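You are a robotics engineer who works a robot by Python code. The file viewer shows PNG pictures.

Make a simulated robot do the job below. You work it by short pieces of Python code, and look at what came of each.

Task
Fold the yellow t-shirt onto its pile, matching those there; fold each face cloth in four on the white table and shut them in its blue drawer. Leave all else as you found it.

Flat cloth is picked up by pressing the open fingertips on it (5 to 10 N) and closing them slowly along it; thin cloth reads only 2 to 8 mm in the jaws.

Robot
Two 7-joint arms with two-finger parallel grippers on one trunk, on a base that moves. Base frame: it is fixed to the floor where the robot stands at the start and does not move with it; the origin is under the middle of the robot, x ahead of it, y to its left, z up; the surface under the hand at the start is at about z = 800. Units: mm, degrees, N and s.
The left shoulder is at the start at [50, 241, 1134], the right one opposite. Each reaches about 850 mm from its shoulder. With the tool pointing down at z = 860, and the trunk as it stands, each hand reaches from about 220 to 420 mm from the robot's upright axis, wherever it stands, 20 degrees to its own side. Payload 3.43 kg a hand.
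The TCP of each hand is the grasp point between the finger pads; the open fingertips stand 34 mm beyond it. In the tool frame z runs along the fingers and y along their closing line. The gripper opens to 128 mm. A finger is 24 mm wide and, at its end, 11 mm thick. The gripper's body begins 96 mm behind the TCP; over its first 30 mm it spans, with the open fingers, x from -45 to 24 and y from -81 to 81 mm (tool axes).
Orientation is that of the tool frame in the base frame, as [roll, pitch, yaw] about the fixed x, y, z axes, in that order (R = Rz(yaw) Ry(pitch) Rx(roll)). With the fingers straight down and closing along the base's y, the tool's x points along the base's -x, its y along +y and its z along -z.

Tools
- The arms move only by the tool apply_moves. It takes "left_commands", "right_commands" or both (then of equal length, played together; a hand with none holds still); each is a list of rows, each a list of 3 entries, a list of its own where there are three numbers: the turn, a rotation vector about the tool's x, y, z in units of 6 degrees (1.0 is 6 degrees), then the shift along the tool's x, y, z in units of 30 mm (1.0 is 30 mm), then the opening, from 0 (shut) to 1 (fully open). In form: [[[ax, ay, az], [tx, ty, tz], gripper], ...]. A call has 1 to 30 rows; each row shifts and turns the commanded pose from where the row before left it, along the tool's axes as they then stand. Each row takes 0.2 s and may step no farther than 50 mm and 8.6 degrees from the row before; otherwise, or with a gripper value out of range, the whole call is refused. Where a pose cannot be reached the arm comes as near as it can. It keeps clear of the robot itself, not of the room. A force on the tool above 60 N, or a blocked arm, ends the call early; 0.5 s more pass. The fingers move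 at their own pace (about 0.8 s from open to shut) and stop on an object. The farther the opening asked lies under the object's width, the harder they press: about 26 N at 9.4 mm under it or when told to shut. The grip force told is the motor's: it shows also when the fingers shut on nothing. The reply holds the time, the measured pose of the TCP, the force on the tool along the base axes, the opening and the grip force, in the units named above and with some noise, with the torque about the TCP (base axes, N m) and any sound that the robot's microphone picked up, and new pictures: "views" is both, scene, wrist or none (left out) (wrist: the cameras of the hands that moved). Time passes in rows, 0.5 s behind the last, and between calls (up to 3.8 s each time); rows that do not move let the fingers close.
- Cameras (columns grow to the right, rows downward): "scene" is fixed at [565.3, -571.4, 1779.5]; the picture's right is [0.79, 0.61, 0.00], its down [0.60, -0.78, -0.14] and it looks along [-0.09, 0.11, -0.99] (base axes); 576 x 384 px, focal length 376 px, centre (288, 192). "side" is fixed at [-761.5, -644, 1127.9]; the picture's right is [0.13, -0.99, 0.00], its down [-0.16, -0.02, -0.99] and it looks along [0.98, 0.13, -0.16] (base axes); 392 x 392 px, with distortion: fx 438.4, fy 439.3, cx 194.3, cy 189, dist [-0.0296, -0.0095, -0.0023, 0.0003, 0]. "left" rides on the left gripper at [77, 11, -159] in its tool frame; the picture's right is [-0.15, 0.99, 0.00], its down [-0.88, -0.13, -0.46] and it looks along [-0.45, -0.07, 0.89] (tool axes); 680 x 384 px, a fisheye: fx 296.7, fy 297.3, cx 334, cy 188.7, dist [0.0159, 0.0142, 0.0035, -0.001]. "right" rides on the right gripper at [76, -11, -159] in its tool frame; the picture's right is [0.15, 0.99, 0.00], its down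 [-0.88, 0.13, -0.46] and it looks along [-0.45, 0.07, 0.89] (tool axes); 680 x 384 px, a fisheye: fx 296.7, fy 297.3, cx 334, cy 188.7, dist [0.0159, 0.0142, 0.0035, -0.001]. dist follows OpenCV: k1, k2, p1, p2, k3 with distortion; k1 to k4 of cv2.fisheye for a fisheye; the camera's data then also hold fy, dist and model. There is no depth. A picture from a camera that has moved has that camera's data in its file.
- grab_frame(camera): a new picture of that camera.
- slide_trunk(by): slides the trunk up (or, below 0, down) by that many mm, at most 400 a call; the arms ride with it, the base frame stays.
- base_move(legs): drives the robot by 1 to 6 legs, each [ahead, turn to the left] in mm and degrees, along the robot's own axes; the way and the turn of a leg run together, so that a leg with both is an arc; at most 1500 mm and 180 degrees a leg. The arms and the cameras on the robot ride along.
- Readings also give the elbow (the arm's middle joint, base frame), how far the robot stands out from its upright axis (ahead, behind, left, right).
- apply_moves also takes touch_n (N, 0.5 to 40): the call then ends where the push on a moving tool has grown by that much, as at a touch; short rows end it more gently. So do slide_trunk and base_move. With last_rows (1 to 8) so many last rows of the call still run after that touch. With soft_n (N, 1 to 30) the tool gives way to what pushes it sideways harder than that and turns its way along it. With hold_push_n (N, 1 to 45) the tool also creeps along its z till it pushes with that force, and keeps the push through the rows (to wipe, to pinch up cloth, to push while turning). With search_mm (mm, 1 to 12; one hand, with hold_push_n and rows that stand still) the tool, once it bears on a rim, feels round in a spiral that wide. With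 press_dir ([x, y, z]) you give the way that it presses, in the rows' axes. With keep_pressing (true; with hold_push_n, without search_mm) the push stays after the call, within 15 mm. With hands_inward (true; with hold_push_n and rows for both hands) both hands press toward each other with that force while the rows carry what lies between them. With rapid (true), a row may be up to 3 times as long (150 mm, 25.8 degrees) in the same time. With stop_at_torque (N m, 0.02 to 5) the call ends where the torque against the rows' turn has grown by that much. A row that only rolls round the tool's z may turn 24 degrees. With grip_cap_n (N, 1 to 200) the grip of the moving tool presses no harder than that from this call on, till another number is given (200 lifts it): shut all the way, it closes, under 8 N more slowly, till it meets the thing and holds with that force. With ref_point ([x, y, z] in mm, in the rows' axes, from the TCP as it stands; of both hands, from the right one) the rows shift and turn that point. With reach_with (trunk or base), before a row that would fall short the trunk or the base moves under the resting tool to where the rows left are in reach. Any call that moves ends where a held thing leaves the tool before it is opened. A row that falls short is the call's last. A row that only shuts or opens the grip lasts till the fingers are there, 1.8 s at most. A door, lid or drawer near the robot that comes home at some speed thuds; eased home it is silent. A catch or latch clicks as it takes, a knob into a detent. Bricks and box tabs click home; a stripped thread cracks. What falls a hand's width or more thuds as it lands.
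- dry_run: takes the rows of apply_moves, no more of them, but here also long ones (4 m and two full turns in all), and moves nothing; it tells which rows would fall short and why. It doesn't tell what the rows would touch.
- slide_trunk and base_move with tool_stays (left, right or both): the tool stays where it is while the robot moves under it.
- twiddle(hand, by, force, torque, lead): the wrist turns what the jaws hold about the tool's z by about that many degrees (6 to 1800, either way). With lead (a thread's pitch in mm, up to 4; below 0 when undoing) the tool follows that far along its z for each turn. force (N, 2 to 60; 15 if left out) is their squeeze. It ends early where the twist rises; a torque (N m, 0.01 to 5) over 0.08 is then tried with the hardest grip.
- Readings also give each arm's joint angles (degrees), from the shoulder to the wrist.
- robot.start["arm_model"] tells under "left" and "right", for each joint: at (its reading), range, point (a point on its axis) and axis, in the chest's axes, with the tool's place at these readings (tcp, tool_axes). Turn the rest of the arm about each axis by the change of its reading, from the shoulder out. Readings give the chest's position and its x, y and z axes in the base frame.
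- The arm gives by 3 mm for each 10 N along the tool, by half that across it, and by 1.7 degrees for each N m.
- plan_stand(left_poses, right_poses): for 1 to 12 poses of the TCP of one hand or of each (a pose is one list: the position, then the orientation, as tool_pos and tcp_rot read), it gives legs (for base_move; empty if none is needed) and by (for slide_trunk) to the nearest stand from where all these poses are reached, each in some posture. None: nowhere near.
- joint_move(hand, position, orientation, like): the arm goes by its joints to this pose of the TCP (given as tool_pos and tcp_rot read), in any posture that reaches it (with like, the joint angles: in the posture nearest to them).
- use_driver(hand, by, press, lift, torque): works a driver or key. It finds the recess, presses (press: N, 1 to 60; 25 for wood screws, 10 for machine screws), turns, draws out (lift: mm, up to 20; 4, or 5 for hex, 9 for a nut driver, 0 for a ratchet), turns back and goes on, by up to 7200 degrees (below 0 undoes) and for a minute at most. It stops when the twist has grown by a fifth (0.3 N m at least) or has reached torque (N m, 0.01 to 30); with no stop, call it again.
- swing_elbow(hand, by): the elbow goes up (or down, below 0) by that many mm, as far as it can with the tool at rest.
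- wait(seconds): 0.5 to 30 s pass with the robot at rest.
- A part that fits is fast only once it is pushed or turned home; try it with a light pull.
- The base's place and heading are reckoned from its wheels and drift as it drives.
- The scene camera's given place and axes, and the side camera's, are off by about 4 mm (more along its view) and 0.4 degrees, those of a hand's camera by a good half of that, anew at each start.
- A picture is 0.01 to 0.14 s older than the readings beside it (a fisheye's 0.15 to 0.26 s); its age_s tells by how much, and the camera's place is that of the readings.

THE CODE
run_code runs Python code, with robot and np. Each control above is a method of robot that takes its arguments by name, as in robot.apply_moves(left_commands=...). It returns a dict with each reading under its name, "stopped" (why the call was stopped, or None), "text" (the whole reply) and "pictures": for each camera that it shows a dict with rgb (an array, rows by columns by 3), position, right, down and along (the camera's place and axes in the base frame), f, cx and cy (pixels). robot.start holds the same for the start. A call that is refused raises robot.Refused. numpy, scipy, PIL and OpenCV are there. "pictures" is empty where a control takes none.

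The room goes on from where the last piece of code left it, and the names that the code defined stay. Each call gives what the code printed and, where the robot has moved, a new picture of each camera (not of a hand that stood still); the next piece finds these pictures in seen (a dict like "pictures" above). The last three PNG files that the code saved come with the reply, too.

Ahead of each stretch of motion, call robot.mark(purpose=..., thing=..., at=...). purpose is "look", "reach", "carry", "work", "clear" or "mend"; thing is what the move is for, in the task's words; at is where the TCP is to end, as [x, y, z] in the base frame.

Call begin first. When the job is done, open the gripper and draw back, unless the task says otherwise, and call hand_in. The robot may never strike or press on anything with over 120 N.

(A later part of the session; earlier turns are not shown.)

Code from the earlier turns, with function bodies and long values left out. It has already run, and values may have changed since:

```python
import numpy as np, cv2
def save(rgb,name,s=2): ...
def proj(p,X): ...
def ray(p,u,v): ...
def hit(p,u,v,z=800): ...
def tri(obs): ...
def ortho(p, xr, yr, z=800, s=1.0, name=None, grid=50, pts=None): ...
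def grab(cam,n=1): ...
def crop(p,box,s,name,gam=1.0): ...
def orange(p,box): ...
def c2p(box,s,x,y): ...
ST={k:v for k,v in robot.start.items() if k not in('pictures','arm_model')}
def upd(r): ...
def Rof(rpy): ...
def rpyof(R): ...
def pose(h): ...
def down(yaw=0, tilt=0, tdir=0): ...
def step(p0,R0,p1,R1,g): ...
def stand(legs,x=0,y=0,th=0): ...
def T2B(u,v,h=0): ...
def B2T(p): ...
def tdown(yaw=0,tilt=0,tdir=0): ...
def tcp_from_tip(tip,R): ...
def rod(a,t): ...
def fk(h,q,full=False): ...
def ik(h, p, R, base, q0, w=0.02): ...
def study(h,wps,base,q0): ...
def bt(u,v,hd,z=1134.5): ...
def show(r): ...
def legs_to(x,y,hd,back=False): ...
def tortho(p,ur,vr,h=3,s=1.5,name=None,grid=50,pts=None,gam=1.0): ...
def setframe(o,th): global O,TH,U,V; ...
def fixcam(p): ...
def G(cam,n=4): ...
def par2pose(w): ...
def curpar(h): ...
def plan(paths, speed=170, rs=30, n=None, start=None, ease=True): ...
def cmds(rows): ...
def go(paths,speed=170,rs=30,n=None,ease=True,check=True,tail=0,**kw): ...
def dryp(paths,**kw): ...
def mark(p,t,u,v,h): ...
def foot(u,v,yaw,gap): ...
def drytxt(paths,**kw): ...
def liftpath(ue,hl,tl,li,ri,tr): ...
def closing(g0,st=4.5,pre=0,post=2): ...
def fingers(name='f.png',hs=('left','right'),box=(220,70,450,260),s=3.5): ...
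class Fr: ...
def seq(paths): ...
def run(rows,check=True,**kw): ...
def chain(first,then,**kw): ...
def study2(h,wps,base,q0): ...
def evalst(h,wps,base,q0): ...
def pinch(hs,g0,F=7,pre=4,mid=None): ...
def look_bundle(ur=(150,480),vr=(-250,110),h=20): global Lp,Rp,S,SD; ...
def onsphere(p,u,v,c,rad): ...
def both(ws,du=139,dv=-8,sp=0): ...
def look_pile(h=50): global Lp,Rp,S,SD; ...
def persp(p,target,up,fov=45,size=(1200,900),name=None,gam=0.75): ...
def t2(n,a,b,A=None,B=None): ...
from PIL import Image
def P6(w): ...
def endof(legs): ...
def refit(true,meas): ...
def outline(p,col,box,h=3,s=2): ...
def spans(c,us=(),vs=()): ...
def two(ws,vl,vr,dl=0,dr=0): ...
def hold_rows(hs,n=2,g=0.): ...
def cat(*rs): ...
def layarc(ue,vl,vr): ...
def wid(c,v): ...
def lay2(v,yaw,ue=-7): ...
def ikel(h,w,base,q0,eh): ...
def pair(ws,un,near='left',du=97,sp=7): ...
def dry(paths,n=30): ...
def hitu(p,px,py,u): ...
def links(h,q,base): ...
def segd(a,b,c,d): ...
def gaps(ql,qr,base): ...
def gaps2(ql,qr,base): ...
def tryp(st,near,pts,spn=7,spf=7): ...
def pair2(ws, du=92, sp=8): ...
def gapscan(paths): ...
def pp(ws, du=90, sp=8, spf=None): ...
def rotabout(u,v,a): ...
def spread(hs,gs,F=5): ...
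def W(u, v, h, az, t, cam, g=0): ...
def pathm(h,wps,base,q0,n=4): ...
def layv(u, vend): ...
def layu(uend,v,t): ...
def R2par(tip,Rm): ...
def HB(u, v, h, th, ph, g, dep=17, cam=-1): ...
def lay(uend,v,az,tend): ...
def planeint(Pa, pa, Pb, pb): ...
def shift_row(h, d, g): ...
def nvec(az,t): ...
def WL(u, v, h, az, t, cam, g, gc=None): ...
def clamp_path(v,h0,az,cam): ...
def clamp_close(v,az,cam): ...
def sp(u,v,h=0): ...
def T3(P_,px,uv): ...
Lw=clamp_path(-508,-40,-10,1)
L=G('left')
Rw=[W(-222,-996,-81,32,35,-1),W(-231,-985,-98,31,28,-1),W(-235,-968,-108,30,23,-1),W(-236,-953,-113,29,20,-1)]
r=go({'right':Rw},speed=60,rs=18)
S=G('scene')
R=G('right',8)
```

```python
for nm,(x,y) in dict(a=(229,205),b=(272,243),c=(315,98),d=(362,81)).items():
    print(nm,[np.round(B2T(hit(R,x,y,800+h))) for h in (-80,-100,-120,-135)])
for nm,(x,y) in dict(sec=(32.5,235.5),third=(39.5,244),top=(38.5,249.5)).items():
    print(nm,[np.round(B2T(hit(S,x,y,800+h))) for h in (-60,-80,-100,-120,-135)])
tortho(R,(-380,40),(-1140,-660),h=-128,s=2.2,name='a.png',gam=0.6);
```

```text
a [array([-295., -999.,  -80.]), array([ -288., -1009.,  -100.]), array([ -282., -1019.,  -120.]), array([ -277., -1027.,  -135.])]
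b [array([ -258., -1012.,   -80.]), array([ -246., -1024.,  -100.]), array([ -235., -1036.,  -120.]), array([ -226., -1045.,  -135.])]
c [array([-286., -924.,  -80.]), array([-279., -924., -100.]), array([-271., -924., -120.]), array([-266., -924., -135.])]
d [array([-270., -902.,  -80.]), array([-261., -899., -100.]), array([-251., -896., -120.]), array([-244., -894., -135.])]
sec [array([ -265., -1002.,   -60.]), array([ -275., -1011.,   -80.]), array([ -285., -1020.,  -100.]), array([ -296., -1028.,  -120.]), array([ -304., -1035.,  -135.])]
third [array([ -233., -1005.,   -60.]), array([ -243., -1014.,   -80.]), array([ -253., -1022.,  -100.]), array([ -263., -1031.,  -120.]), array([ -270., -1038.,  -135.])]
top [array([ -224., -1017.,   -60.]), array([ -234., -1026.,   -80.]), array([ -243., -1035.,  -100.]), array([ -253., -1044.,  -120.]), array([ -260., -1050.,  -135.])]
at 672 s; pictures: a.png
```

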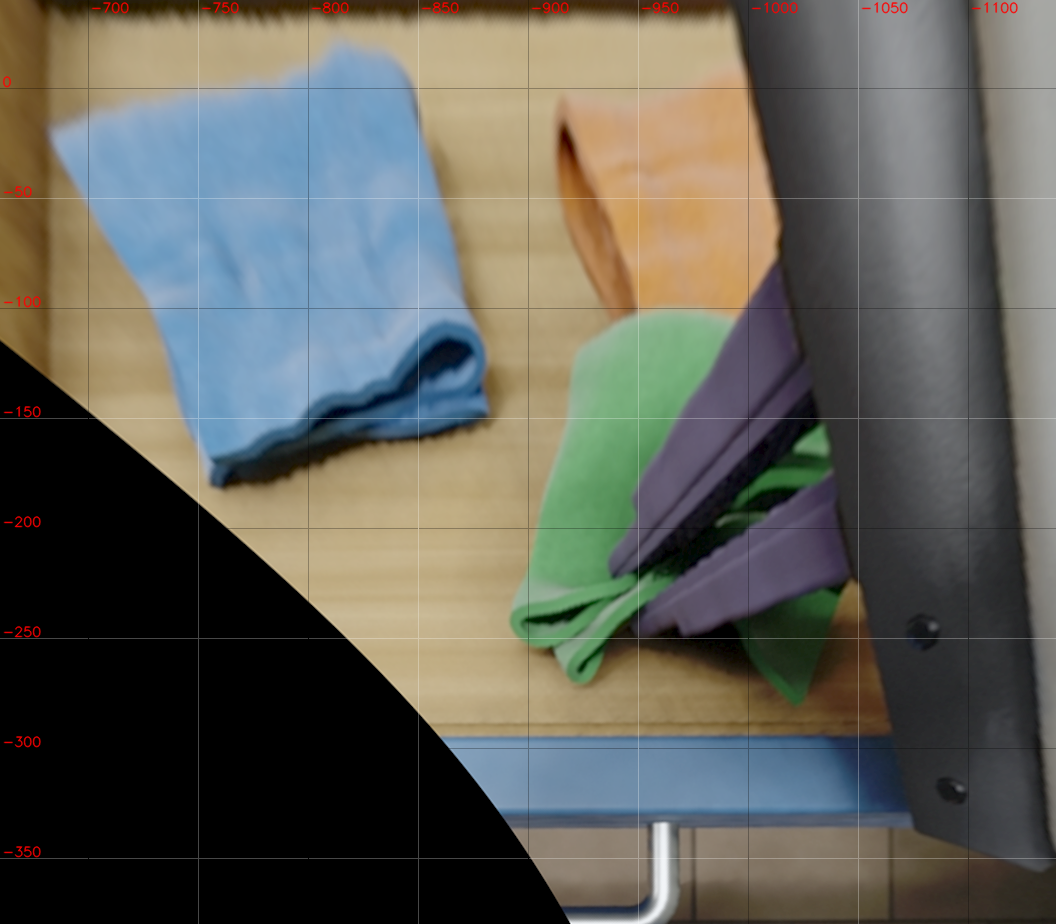

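```python
mark('clear','green face cloth',-255,-966,-55)
w=[(-233,-957,-117,29,20,0),(-231,-960,-119,29,19,0),(-232,-961,-120,28,17,20),(-235,-962,-120,27,14,28),(-242,-964,-119,25,10,28),(-250,-966,-118,22,6,28),(-256,-968,-117,20,2,28),(-259,-968,-112,20,0.5,28),(-259,-968,-98,20,0.5,28),(-257,-968,-78,20,2,30),(-254,-968,-55,20,4,32)]
r=run(seq({'right':[W(*x[:5],-1,x[5]) for x in w]}))
S=G('scene');R=G('right',8)
tortho(S,(-420,200),(-1250,-350),h=-125,s=1.4,name='a.png',gam=0.7)
crop(R,(120,0,560,290),2.8,'b.png',0.55)
tortho(R,(-380,40),(-1140,-660),h=-125,s=2.2,name='c.png',gam=0.6);
```

```text
rows 11
left tip(u,v,h) [  -5.6 -508.8   10. ] rot [-124.4, 0.2, -104.5] F [-4.6, 1.0, 2.9] w 11.7 g 26.0 q [  76.   74.  -91.  105. -139.   30.  -40.]
right tip(u,v,h) [-254.4 -967.8  -54.7] rot [176.2, 0.2, 105.7] F [-2.5, 0.6, -3.4] w 32.1 g 0.1 q [  98.   34. -108.  117.  -94.   74.  -28.]
t 674.8 stopped None base [-409.8, -818.4, -5.4] chest [-408.7, -820.2, 1058.6]
  | right joints allow a turn about the tool's z of: [200.0, -140.0] | stops so far: 2
at 675 s; pictures: scene, right, side, a.png, b.png, c.png
```

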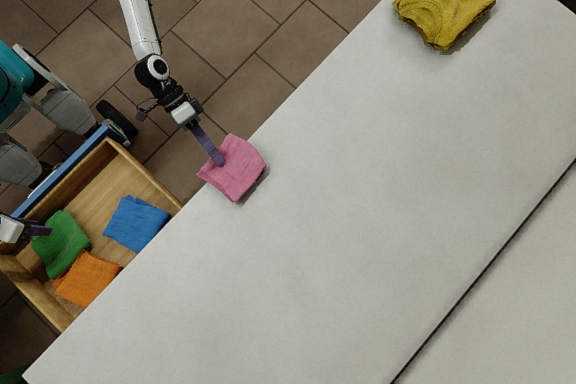

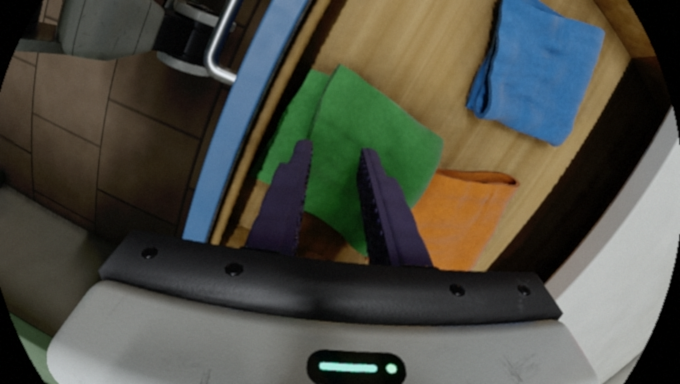

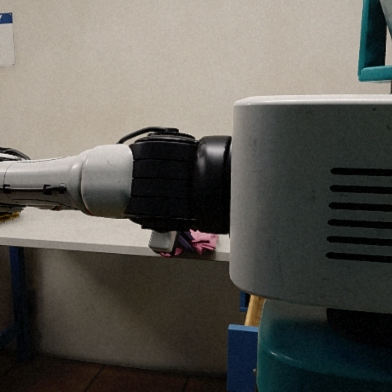

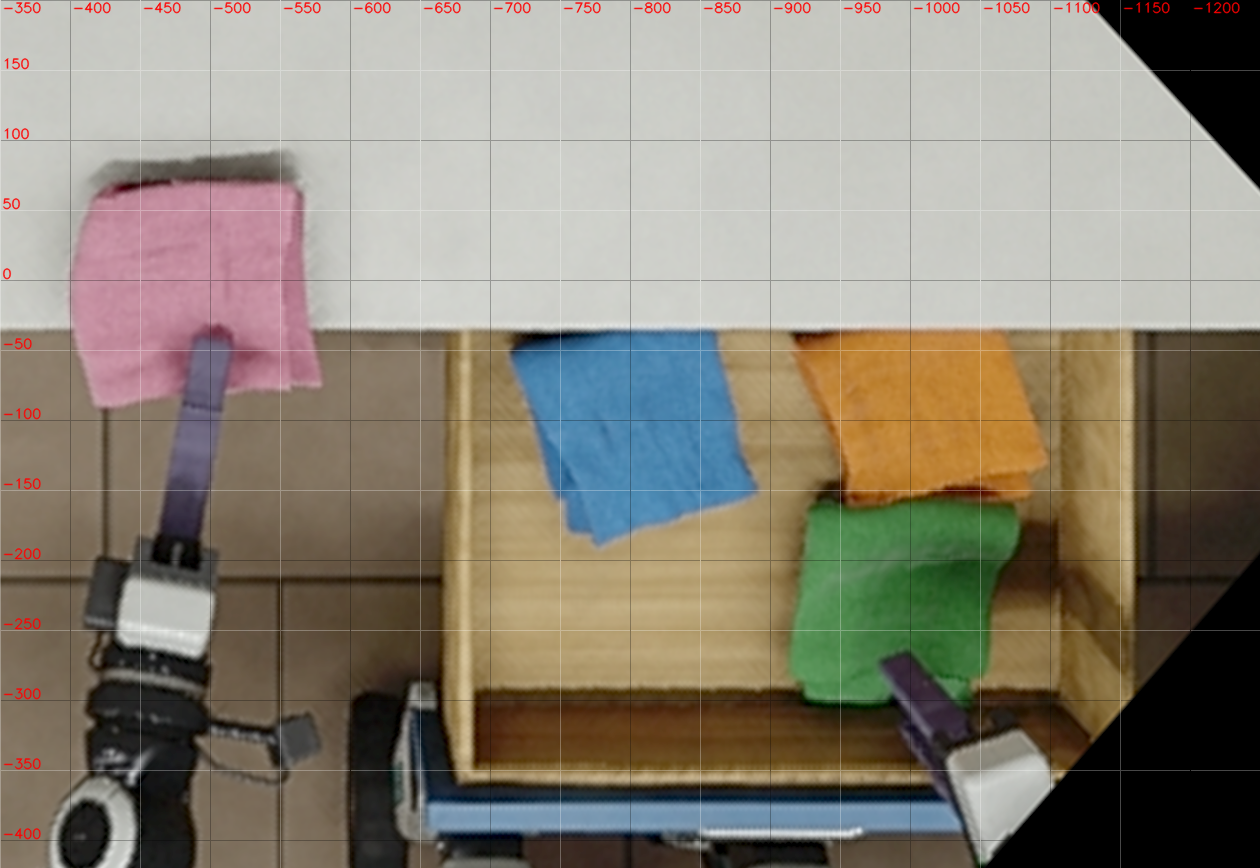

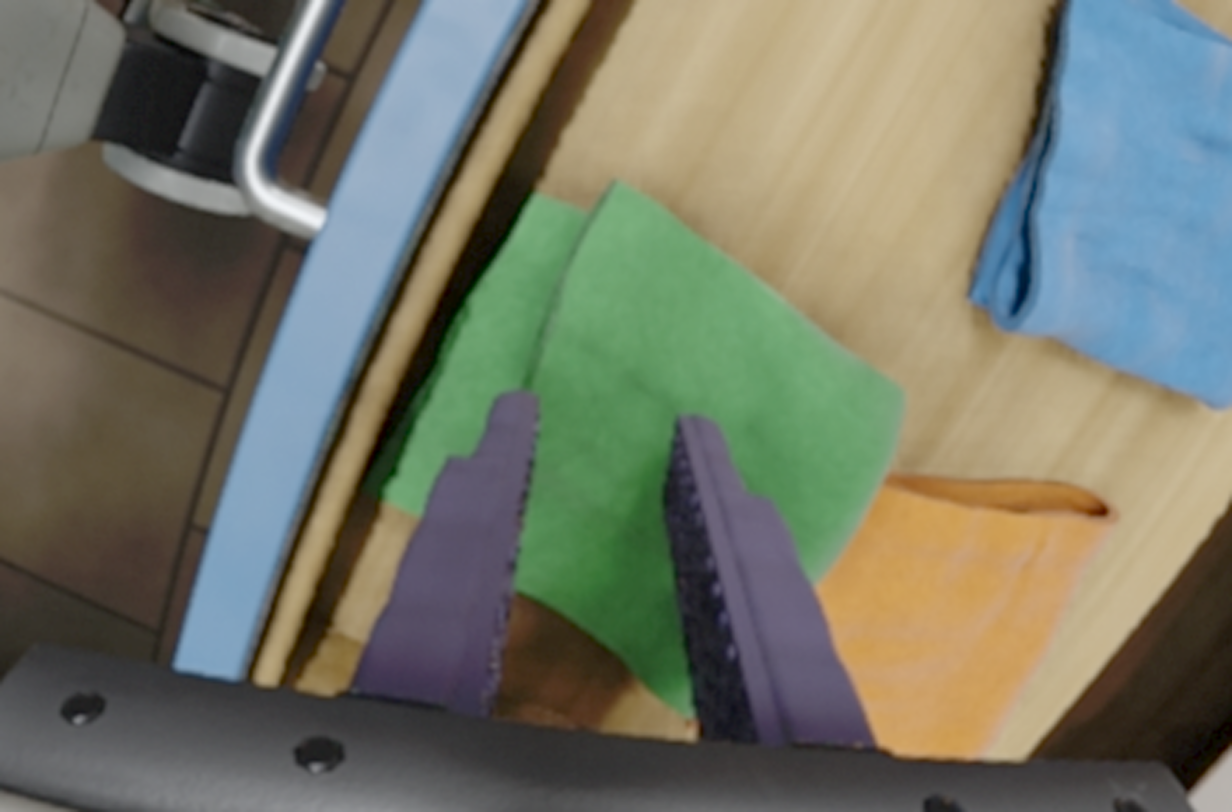

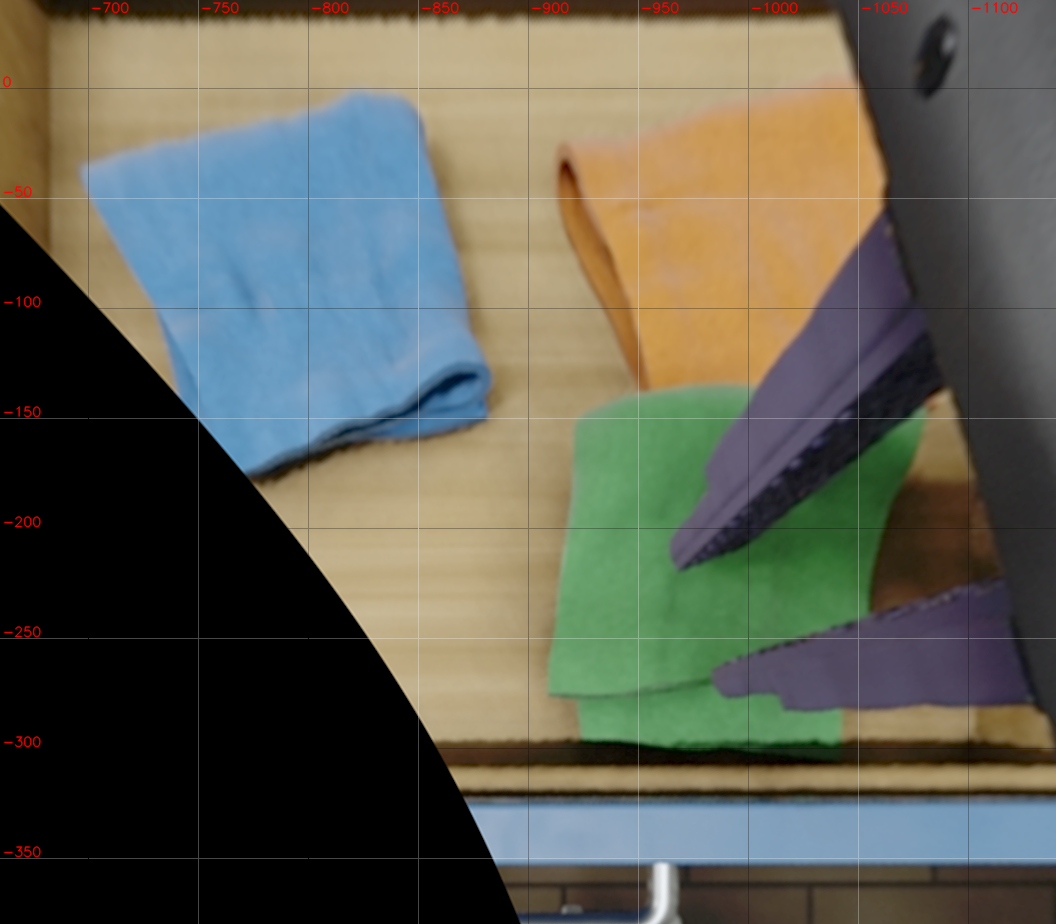

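```python
p,Rm=pose('right'); o=np.array(R['position'])
ys=np.arange(-70,70,0.2); zs=np.arange(-100,45,0.2); YY,ZZ=np.meshgrid(ys,zs)
X=p+12*Rm[:,0]+YY[...,None]*Rm[:,1]+ZZ[...,None]*Rm[:,2]
uv=proj(R,X).astype(np.float32); im=cv2.remap(R['rgb'],uv[...,0],uv[...,1],cv2.INTER_CUBIC); im=(255*(im/255.)**0.6).astype(np.uint8)
for y in range(-60,70,10): cv2.line(im,(int((y+70)*5),0),(int((y+70)*5),im.shape[0]),(255,255,255),1); cv2.putText(im,str(y),(int((y+70)*5)+2,12),0,0.4,(255,0,0))
for z in range(-86,45,20): cv2.line(im,(0,int((z+100)*5)),(im.shape[1],int((z+100)*5)),(255,255,255),1); cv2.putText(im,str(34-z),(2,int((z+100)*5)-2),0,0.4,(255,0,0))
Image.fromarray(im).save('a.png')
tortho(R,(-430,-280),(-1080,-780),h=-88,s=3.5,name='b.png',gam=0.7,grid=10)
print(B2T(o))
```

```text
[-303.17282431 -903.63690209  137.7       ]
at 675 s; pictures: a.png, b.png
```

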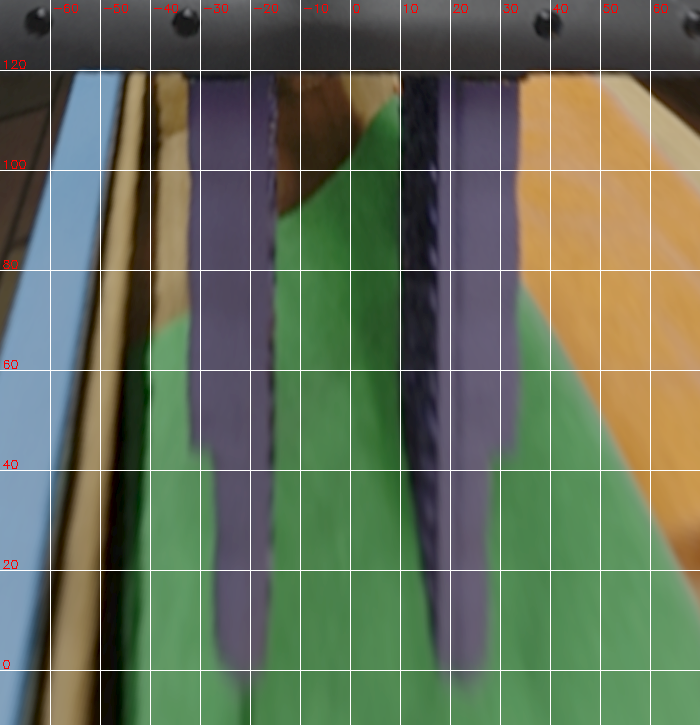

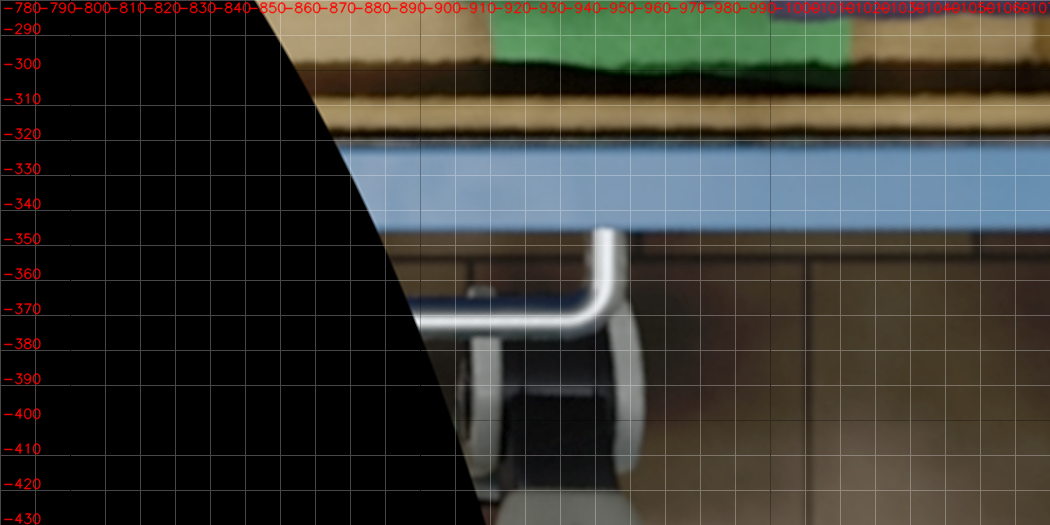

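```python
base=(-408.7,-820.2,-5.4,1057.5)
lay=[W(-22,-508,35,-10,52,1),W(-58,-515,60,-10,46,1),W(-115,-620,78,-12,44,1),W(-160,-780,62,-12,46,1),W(-175,-800,0,-12,52,1),W(-182,-800,-26,-12,52,1),W(-210,-800,-57,-12,43,1),W(-225,-795,-85,-12,33,1),W(-238,-785,-115,-12,20,1),W(-258,-785,-115,-10,1,1),W(-258,-785,-20,-10,1,1)]
study2('left',[np.round(x) for x in lay],base,ST['left_joint angles'])
push=[(-372,-4,16),(-268,7,20),(-200,17,22),(-130,30,24),(-27.5,50,25)]
q=ik('left',*par2pose(lay[-1]),base,[75,34,-95,122,-100,76,-18])[0]
study2('left',[np.round(HB(-372,-866,-10,-4,-16,0,18,1))]+[np.round(HB(u,-866,-88,th,-ph,0,18,1)) for u,th,ph in push],base,q)
study2('right',[np.round(HB(-372,-915,-10,-4,16,0,18))]+[np.round(HB(u,-915,-88,th,ph,0,18)) for u,th,ph in push],base,ST['right_joint angles'])
print(ST['stands out'])
```

```text
left [ -22. -508.   35.   80.   51.   -9.    0.] err 0 [  81.   76.  -90.  109. -127.   38.  -48.] elbow [-487. -319.  242.] wrist [-231. -471.  202.]
left [ -58. -515.   60.   80.   45.   -8.    0.] err 0 [  86.   78.  -87.  115. -117.   50.  -53.] elbow [-499. -315.  253.] wrist [-248. -481.  249.]
left [-115. -620.   78.   78.   43.   -9.    0.] err 0 [  89.   71.  -85.  131. -123.   65.  -34.] elbow [-460. -329.  257.] wrist [-298. -582.  272.]
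left [-160. -780.   62.   78.   45.  -10.    0.] err 0 [  86.   39.  -88.  135. -139.   88.   -4.] elbow [-331. -438.  239.] wrist [-350. -738.  249.]
left [-175. -800.    0.   78.   51.  -11.    0.] err 0 [  85.   32. -108.  136. -160.   87.   12.] elbow [-313. -470.  230.] wrist [-383. -755.  166.]
left [-182. -800.  -26.   78.   51.  -11.    0.] err 0 [  92.   27. -121.  135. -162.   85.   24.] elbow [-300. -494.  259.] wrist [-390. -755.  140.]
left [-210. -800.  -57.   78.   42.   -9.    0.] err 0 [  95.   24. -122.  134. -152.   80.   26.] elbow [-295. -508.  271.] wrist [-390. -762.  141.]
left [-225. -795.  -85.   78.   32.   -7.    0.] err 0 [  95.   25. -121.  131. -140.   73.   20.] elbow [-297. -502.  272.] wrist [-368. -764.  142.]
left [-238. -785. -115.   78.   20.   -4.    0.] err 0 [  94.   26. -120.  124. -125.   66.    8.] elbow [-299. -498.  270.] wrist [-330. -767.  138.]
left [-258. -785. -115.   80.    1.   -0.    0.] err 0 [  92.   25. -112.  110.  -97.   70.  -12.] elbow [-296. -505.  260.] wrist [-263. -785.  155.]
left [-258. -785.  -20.   80.    1.   -0.    0.] err 0 [ 101.   27. -104.  114.  -85.   78.  -14.] elbow [-305. -493.  309.] wrist [-263. -785.  250.]
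left [-373. -871.  -27.   91.   -4.  -16.    0.] err 0 [ 80.  26. -86. 129. -98.  79.  15.] elbow [-301. -502.  208.] wrist [-354. -797.  232.]
left [-373. -871. -105.   91.   -4.  -16.    0.] err 0 [  72.   26.  -95.  126. -110.   73.   12.] elbow [-313. -499.  166.] wrist [-354. -797.  154.]
left [-266. -872. -105.   89.    7.  -20.    0.] err 0 [  74.   30.  -95.  117. -116.   65.    1.] elbow [-317. -481.  178.] wrist [-298. -780.  147.]
left [-195. -873. -104.   87.   16.  -22.    0.] err 0 [  74.   30.  -95.  111. -123.   60.   -4.] elbow [-318. -480.  179.] wrist [-268. -773.  136.]
left [-122. -873. -102.   83.   28.  -25.    0.] err 0 [  72.   30.  -96.  105. -137.   52.   -6.] elbow [-321. -478.  171.] wrist [-245. -763.  112.]
left [ -15. -874.  -98.   78.   46.  -28.    0.] err 0 [  63.   27.  -90.   91. -161.   41.   -8.] elbow [-329. -497.  129.] wrist [-201. -761.   61.]
right [-373. -910.  -27.  -91.   -4.   16.    0.] err 0 [  96.   39. -102.  135.  -90.   65.    5.] elbow [ -351. -1281.   280.] wrist [-354. -984.  232.]
right [-373. -910. -105.  -91.   -4.   16.    0.] err 0 [  86.   37. -110.  131. -104.   59.    5.] elbow [ -346. -1274.   234.] wrist [-354. -984.  154.]
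right [-266. -909. -105.  -89.    7.   20.    0.] err 0 [  87.   39. -109.  121. -109.   53.   -5.] elbow [ -352. -1283.   237.] wrist [ -298. -1001.   147.]
right [-195. -908. -104.  -87.   16.   22.    0.] err 0 [  86.   39. -109.  115. -116.   47.   -9.] elbow [ -351. -1280.   233.] wrist [ -268. -1008.   136.]
right [-122. -908. -102.  -83.   28.   25.    0.] err 0 [  82.   39. -108.  108. -132.   40.   -9.] elbow [ -352. -1278.   216.] wrist [ -245. -1018.   112.]
right [ -15. -907.  -98.  -78.   46.   28.    0.] err 0 [  65.   35.  -92.   93. -157.   33.  -13.] elbow [ -361. -1260.   145.] wrist [ -201. -1020.    61.]
[640.0, 280.0, 590.0, 460.0]
at 675 s; pictures: none, as the robot has not moved
```

```python
mark('carry','pink face cloth',-160,-790,62)
Lw=[W(-22,-508,35,-10,52,1),W(-62,-516,62,-10,46,1),W(-122,-625,80,-11,44,1),W(-160,-790,62,-12,45,1)]
Rw=[W(-255,-975,-20,20,5,-1,36),W(-260,-1000,25,20,6,-1,60),W(-285,-1075,85,20,8,-1,110),W(-310,-1140,110,20,10,-1,128)]
r=go({'left':Lw,'right':Rw},speed=110,rs=22)
S=G('scene');L=G('left',8);R=G('right')
tortho(S,(-420,200),(-1250,-350),h=-125,s=1.4,name='a.png',gam=0.7)
crop(L,(220,20,490,280),4,'b.png',0.6)
crop(S,(50,140,170,260),8,'c.png',0.8);
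```

```text
rows 20
left tip(u,v,h) [-159.1 -789.6   60.1] rot [-135.3, -0.3, -105.6] F [-2.9, 2.0, -2.1] w 11.4 g 25.7 q [  90.   36.  -91.  133. -136.   87.   -2.]
right tip(u,v,h) [ -309.6 -1140.2   110. ] rot [170.0, -0.2, 105.9] F [-0.4, -0.8, -0.1] w 125.1 g 0.0 q [119.  77. -94. 133. -74.  95. -53.]
t 679.2 stopped None base [-409.8, -818.4, -5.4] chest [-408.4, -820.1, 1056.9]
  | left joints allow a turn about the tool's z of: [220.0, -210.0] | right joints allow a turn about the tool's z of: [220.0, -120.0] | stops so far: 2
at 680 s; pictures: scene, right, left, side, a.png, b.png, c.png
```

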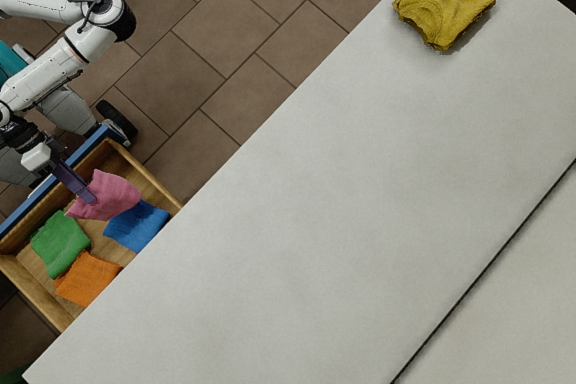

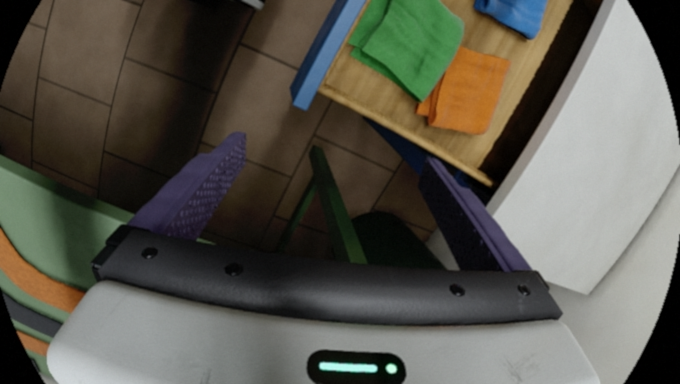

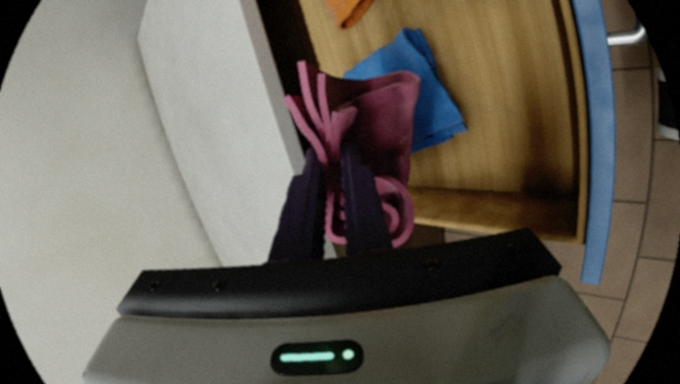

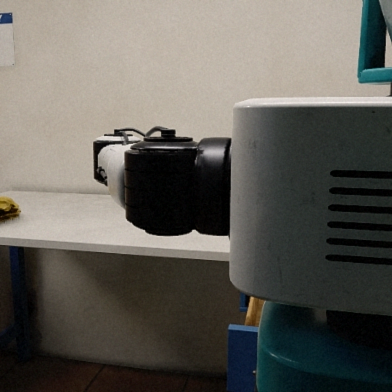

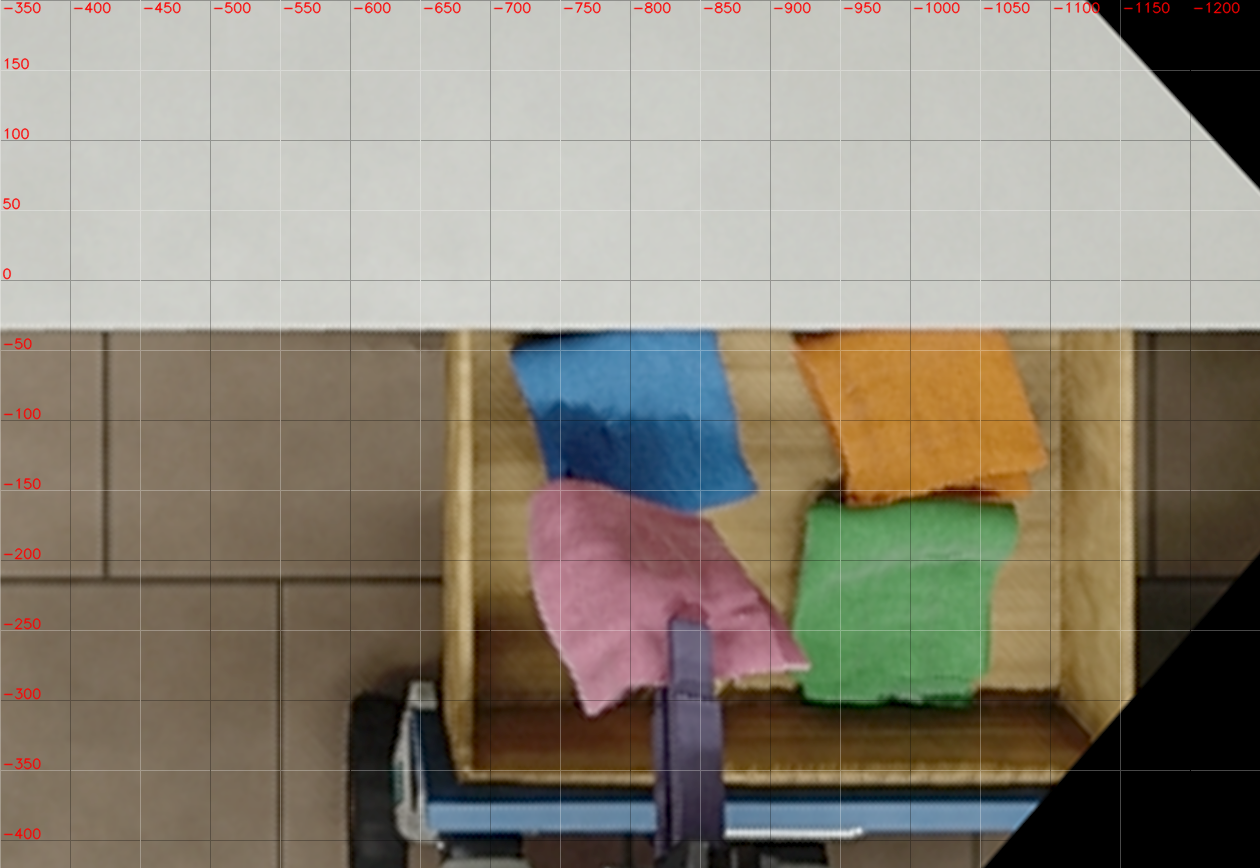

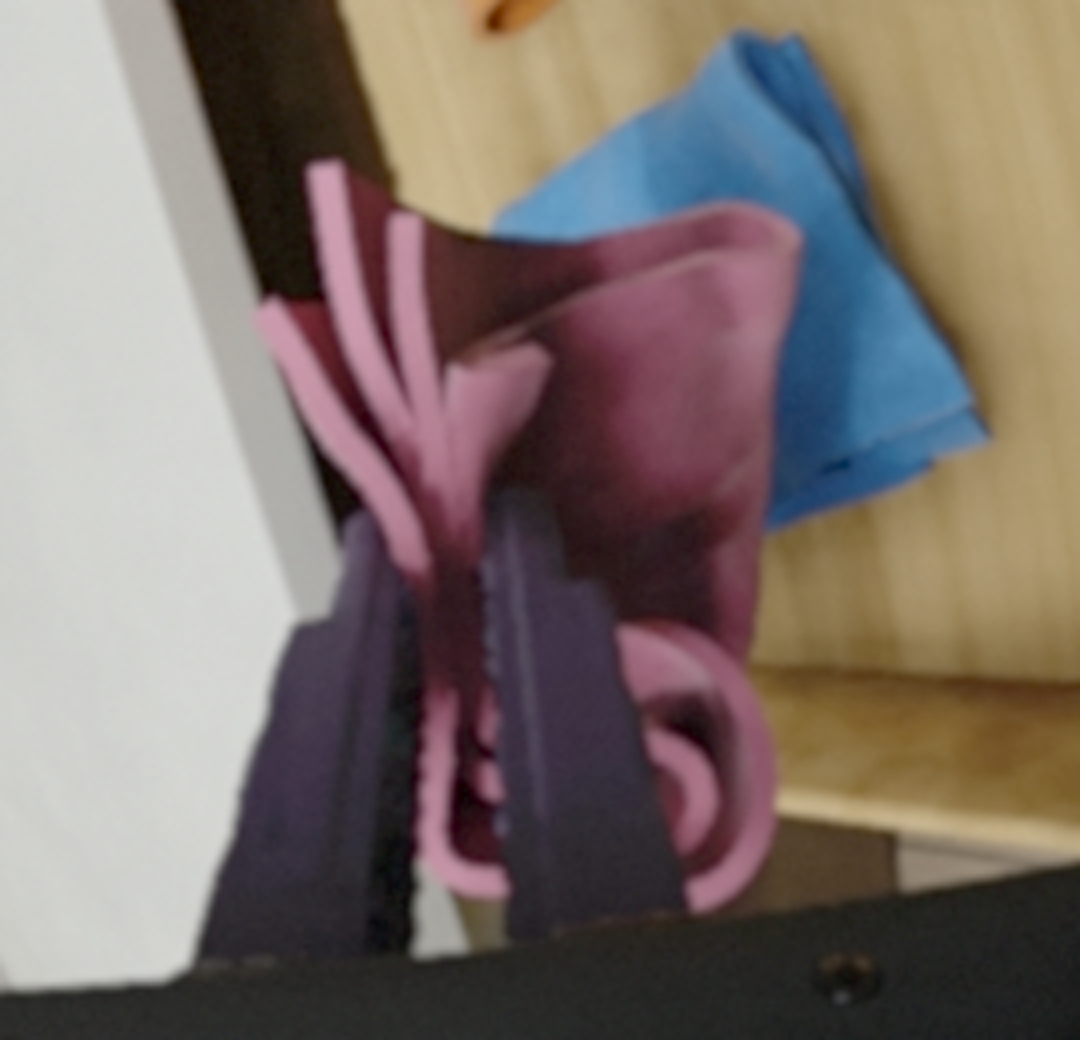

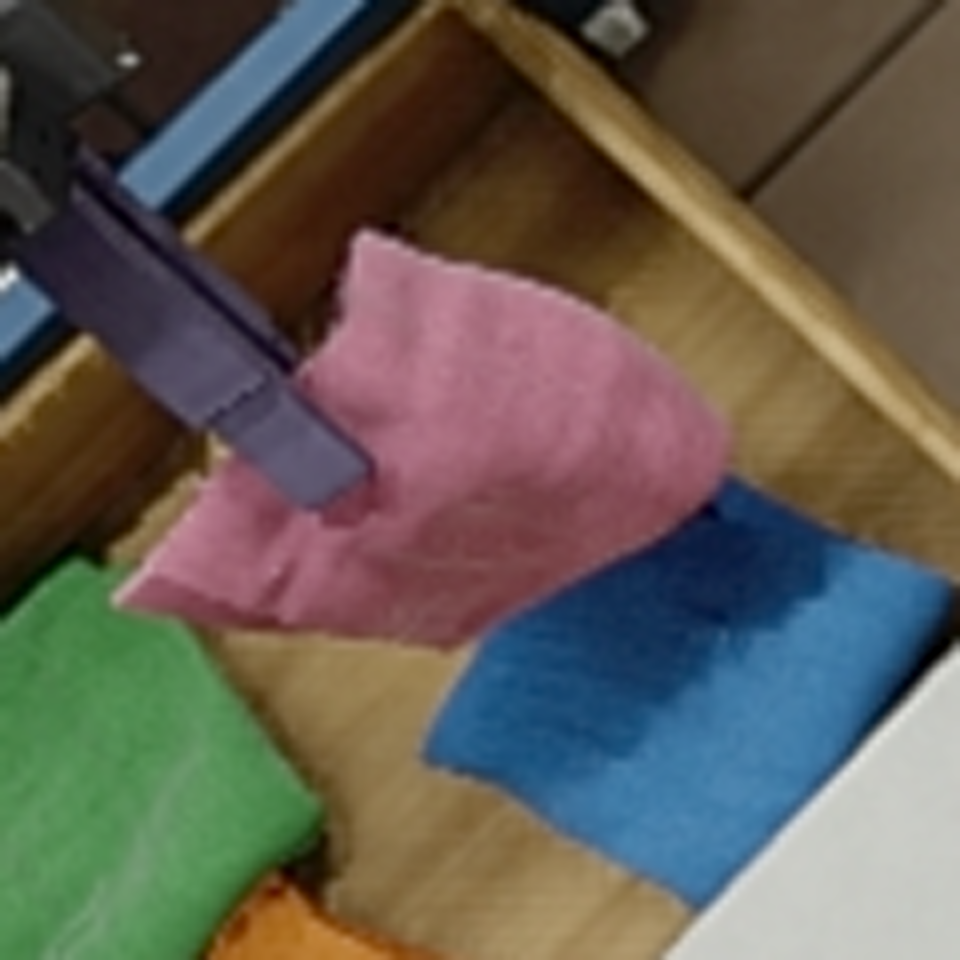

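```python
for nm,(x,y) in dict(lowfar=(419,78),mid=(408,180),upfar=(358,80)).items():
    print(nm,[np.round(B2T(hit(L,x,y,800+h))) for h in (0,-20,-40,-60)])
for nm,(x,y) in dict(farleft=(50+730/8,140+440/8),farright=(50+455/8,140+645/8),nearleft=(50+362/8,140+232/8)).items():
    print(nm,[np.round(B2T(hit(S,x,y,800+h))) for h in (60,20,0,-20,-40,-60)])
crop(R,(330,0,570,150),5,'a.png',0.65);
```

```text
lowfar [array([-205., -830.,    0.]), array([-193., -829.,  -20.]), array([-181., -829.,  -40.]), array([-170., -828.,  -60.])]
mid [array([-173., -750.,    0.]), array([-158., -741.,  -20.]), array([-143., -732.,  -40.]), array([-128., -723.,  -60.])]
upfar [array([-148., -840.,    0.]), array([-130., -840.,  -20.]), array([-112., -841.,  -40.]), array([ -95., -841.,  -60.])]
farleft [array([ -79., -702.,   60.]), array([ -94., -709.,   20.]), array([-102., -712.,    0.]), array([-109., -715.,  -20.]), array([-117., -719.,  -40.]), array([-125., -722.,  -60.])]
farright [array([ -96., -803.,   60.]), array([-112., -814.,   20.]), array([-120., -819.,    0.]), array([-128., -825.,  -20.]), array([-136., -830.,  -40.]), array([-144., -836.,  -60.])]
nearleft [array([-210., -734.,   60.]), array([-231., -742.,   20.]), array([-242., -746.,    0.]), array([-252., -750.,  -20.]), array([-263., -754.,  -40.]), array([-273., -758.,  -60.])]
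at 680 s; pictures: a.png
```

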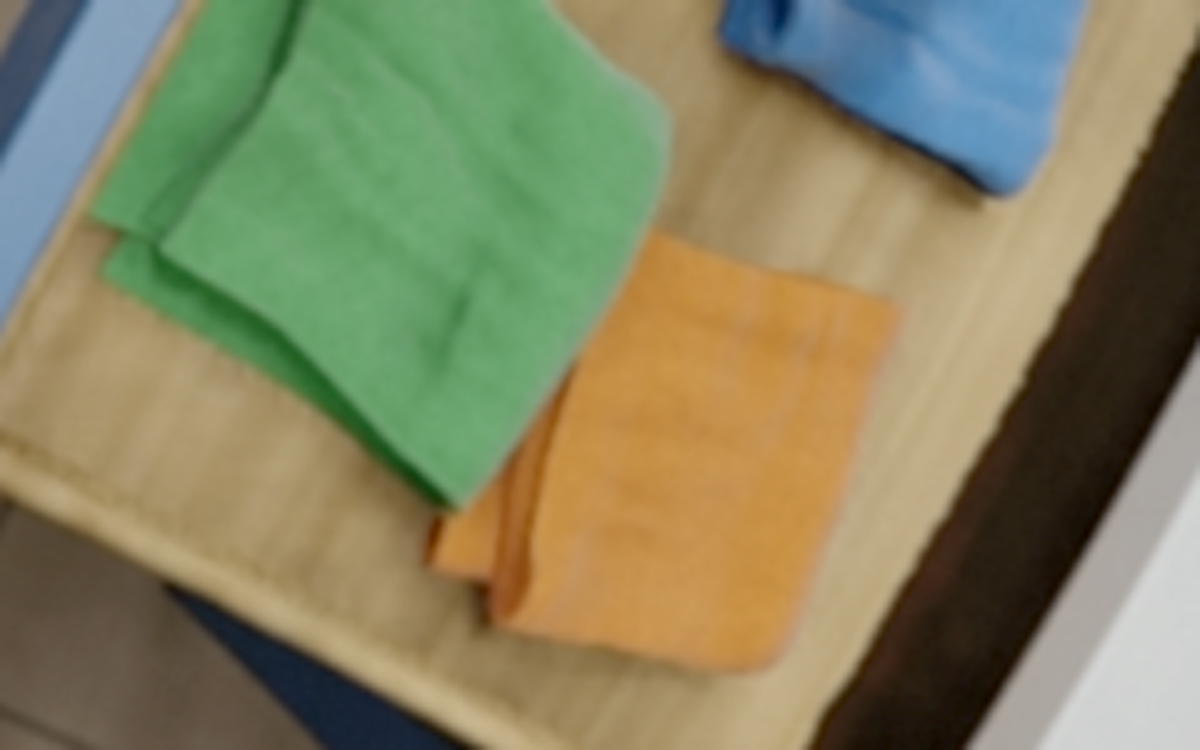

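```python
mark('carry','pink face cloth',-240,-800,-88)
Lw=[W(-138,-798,15,-12,48,1),W(-136,-800,-14,-12,48,1),W(-161,-800,-31,-12,47,1),W(-197,-800,-45,-12,44,1),W(-219,-800,-58,-12,39,1),W(-240,-800,-88,-12,29,1)]
r=go({'left':Lw},speed=70,rs=18)
S=G('scene');L=G('left',8)
tortho(S,(-420,200),(-1250,-350),h=-125,s=1.4,name='a.png',gam=0.7)
crop(L,(220,20,490,280),4,'b.png',0.55)
crop(S,(50,140,170,260),8,'c.png',0.8);
```

```text
rows 18
left tip(u,v,h) [-239.8 -799.9  -87.2] rot [-150.9, 0.1, -106.2] F [-1.4, 0.2, -0.6] w 11.4 g 26.1 q [  74.   30. -100.  130. -141.   87.    3.]
right tip(u,v,h) [ -309.7 -1140.2   109.9] rot [170.1, -0.2, 105.9] F [-0.6, -1.0, 0.2] w 125.1 g 0.0 q [119.  77. -94. 133. -74.  95. -53.]
t 683.4 stopped None base [-409.8, -818.4, -5.4] chest [-408.4, -820.1, 1057.0]
  | left joints allow a turn about the tool's z of: [220.0, -200.0] | stops so far: 2
at 684 s; pictures: scene, left, side, a.png, b.png, c.png
```

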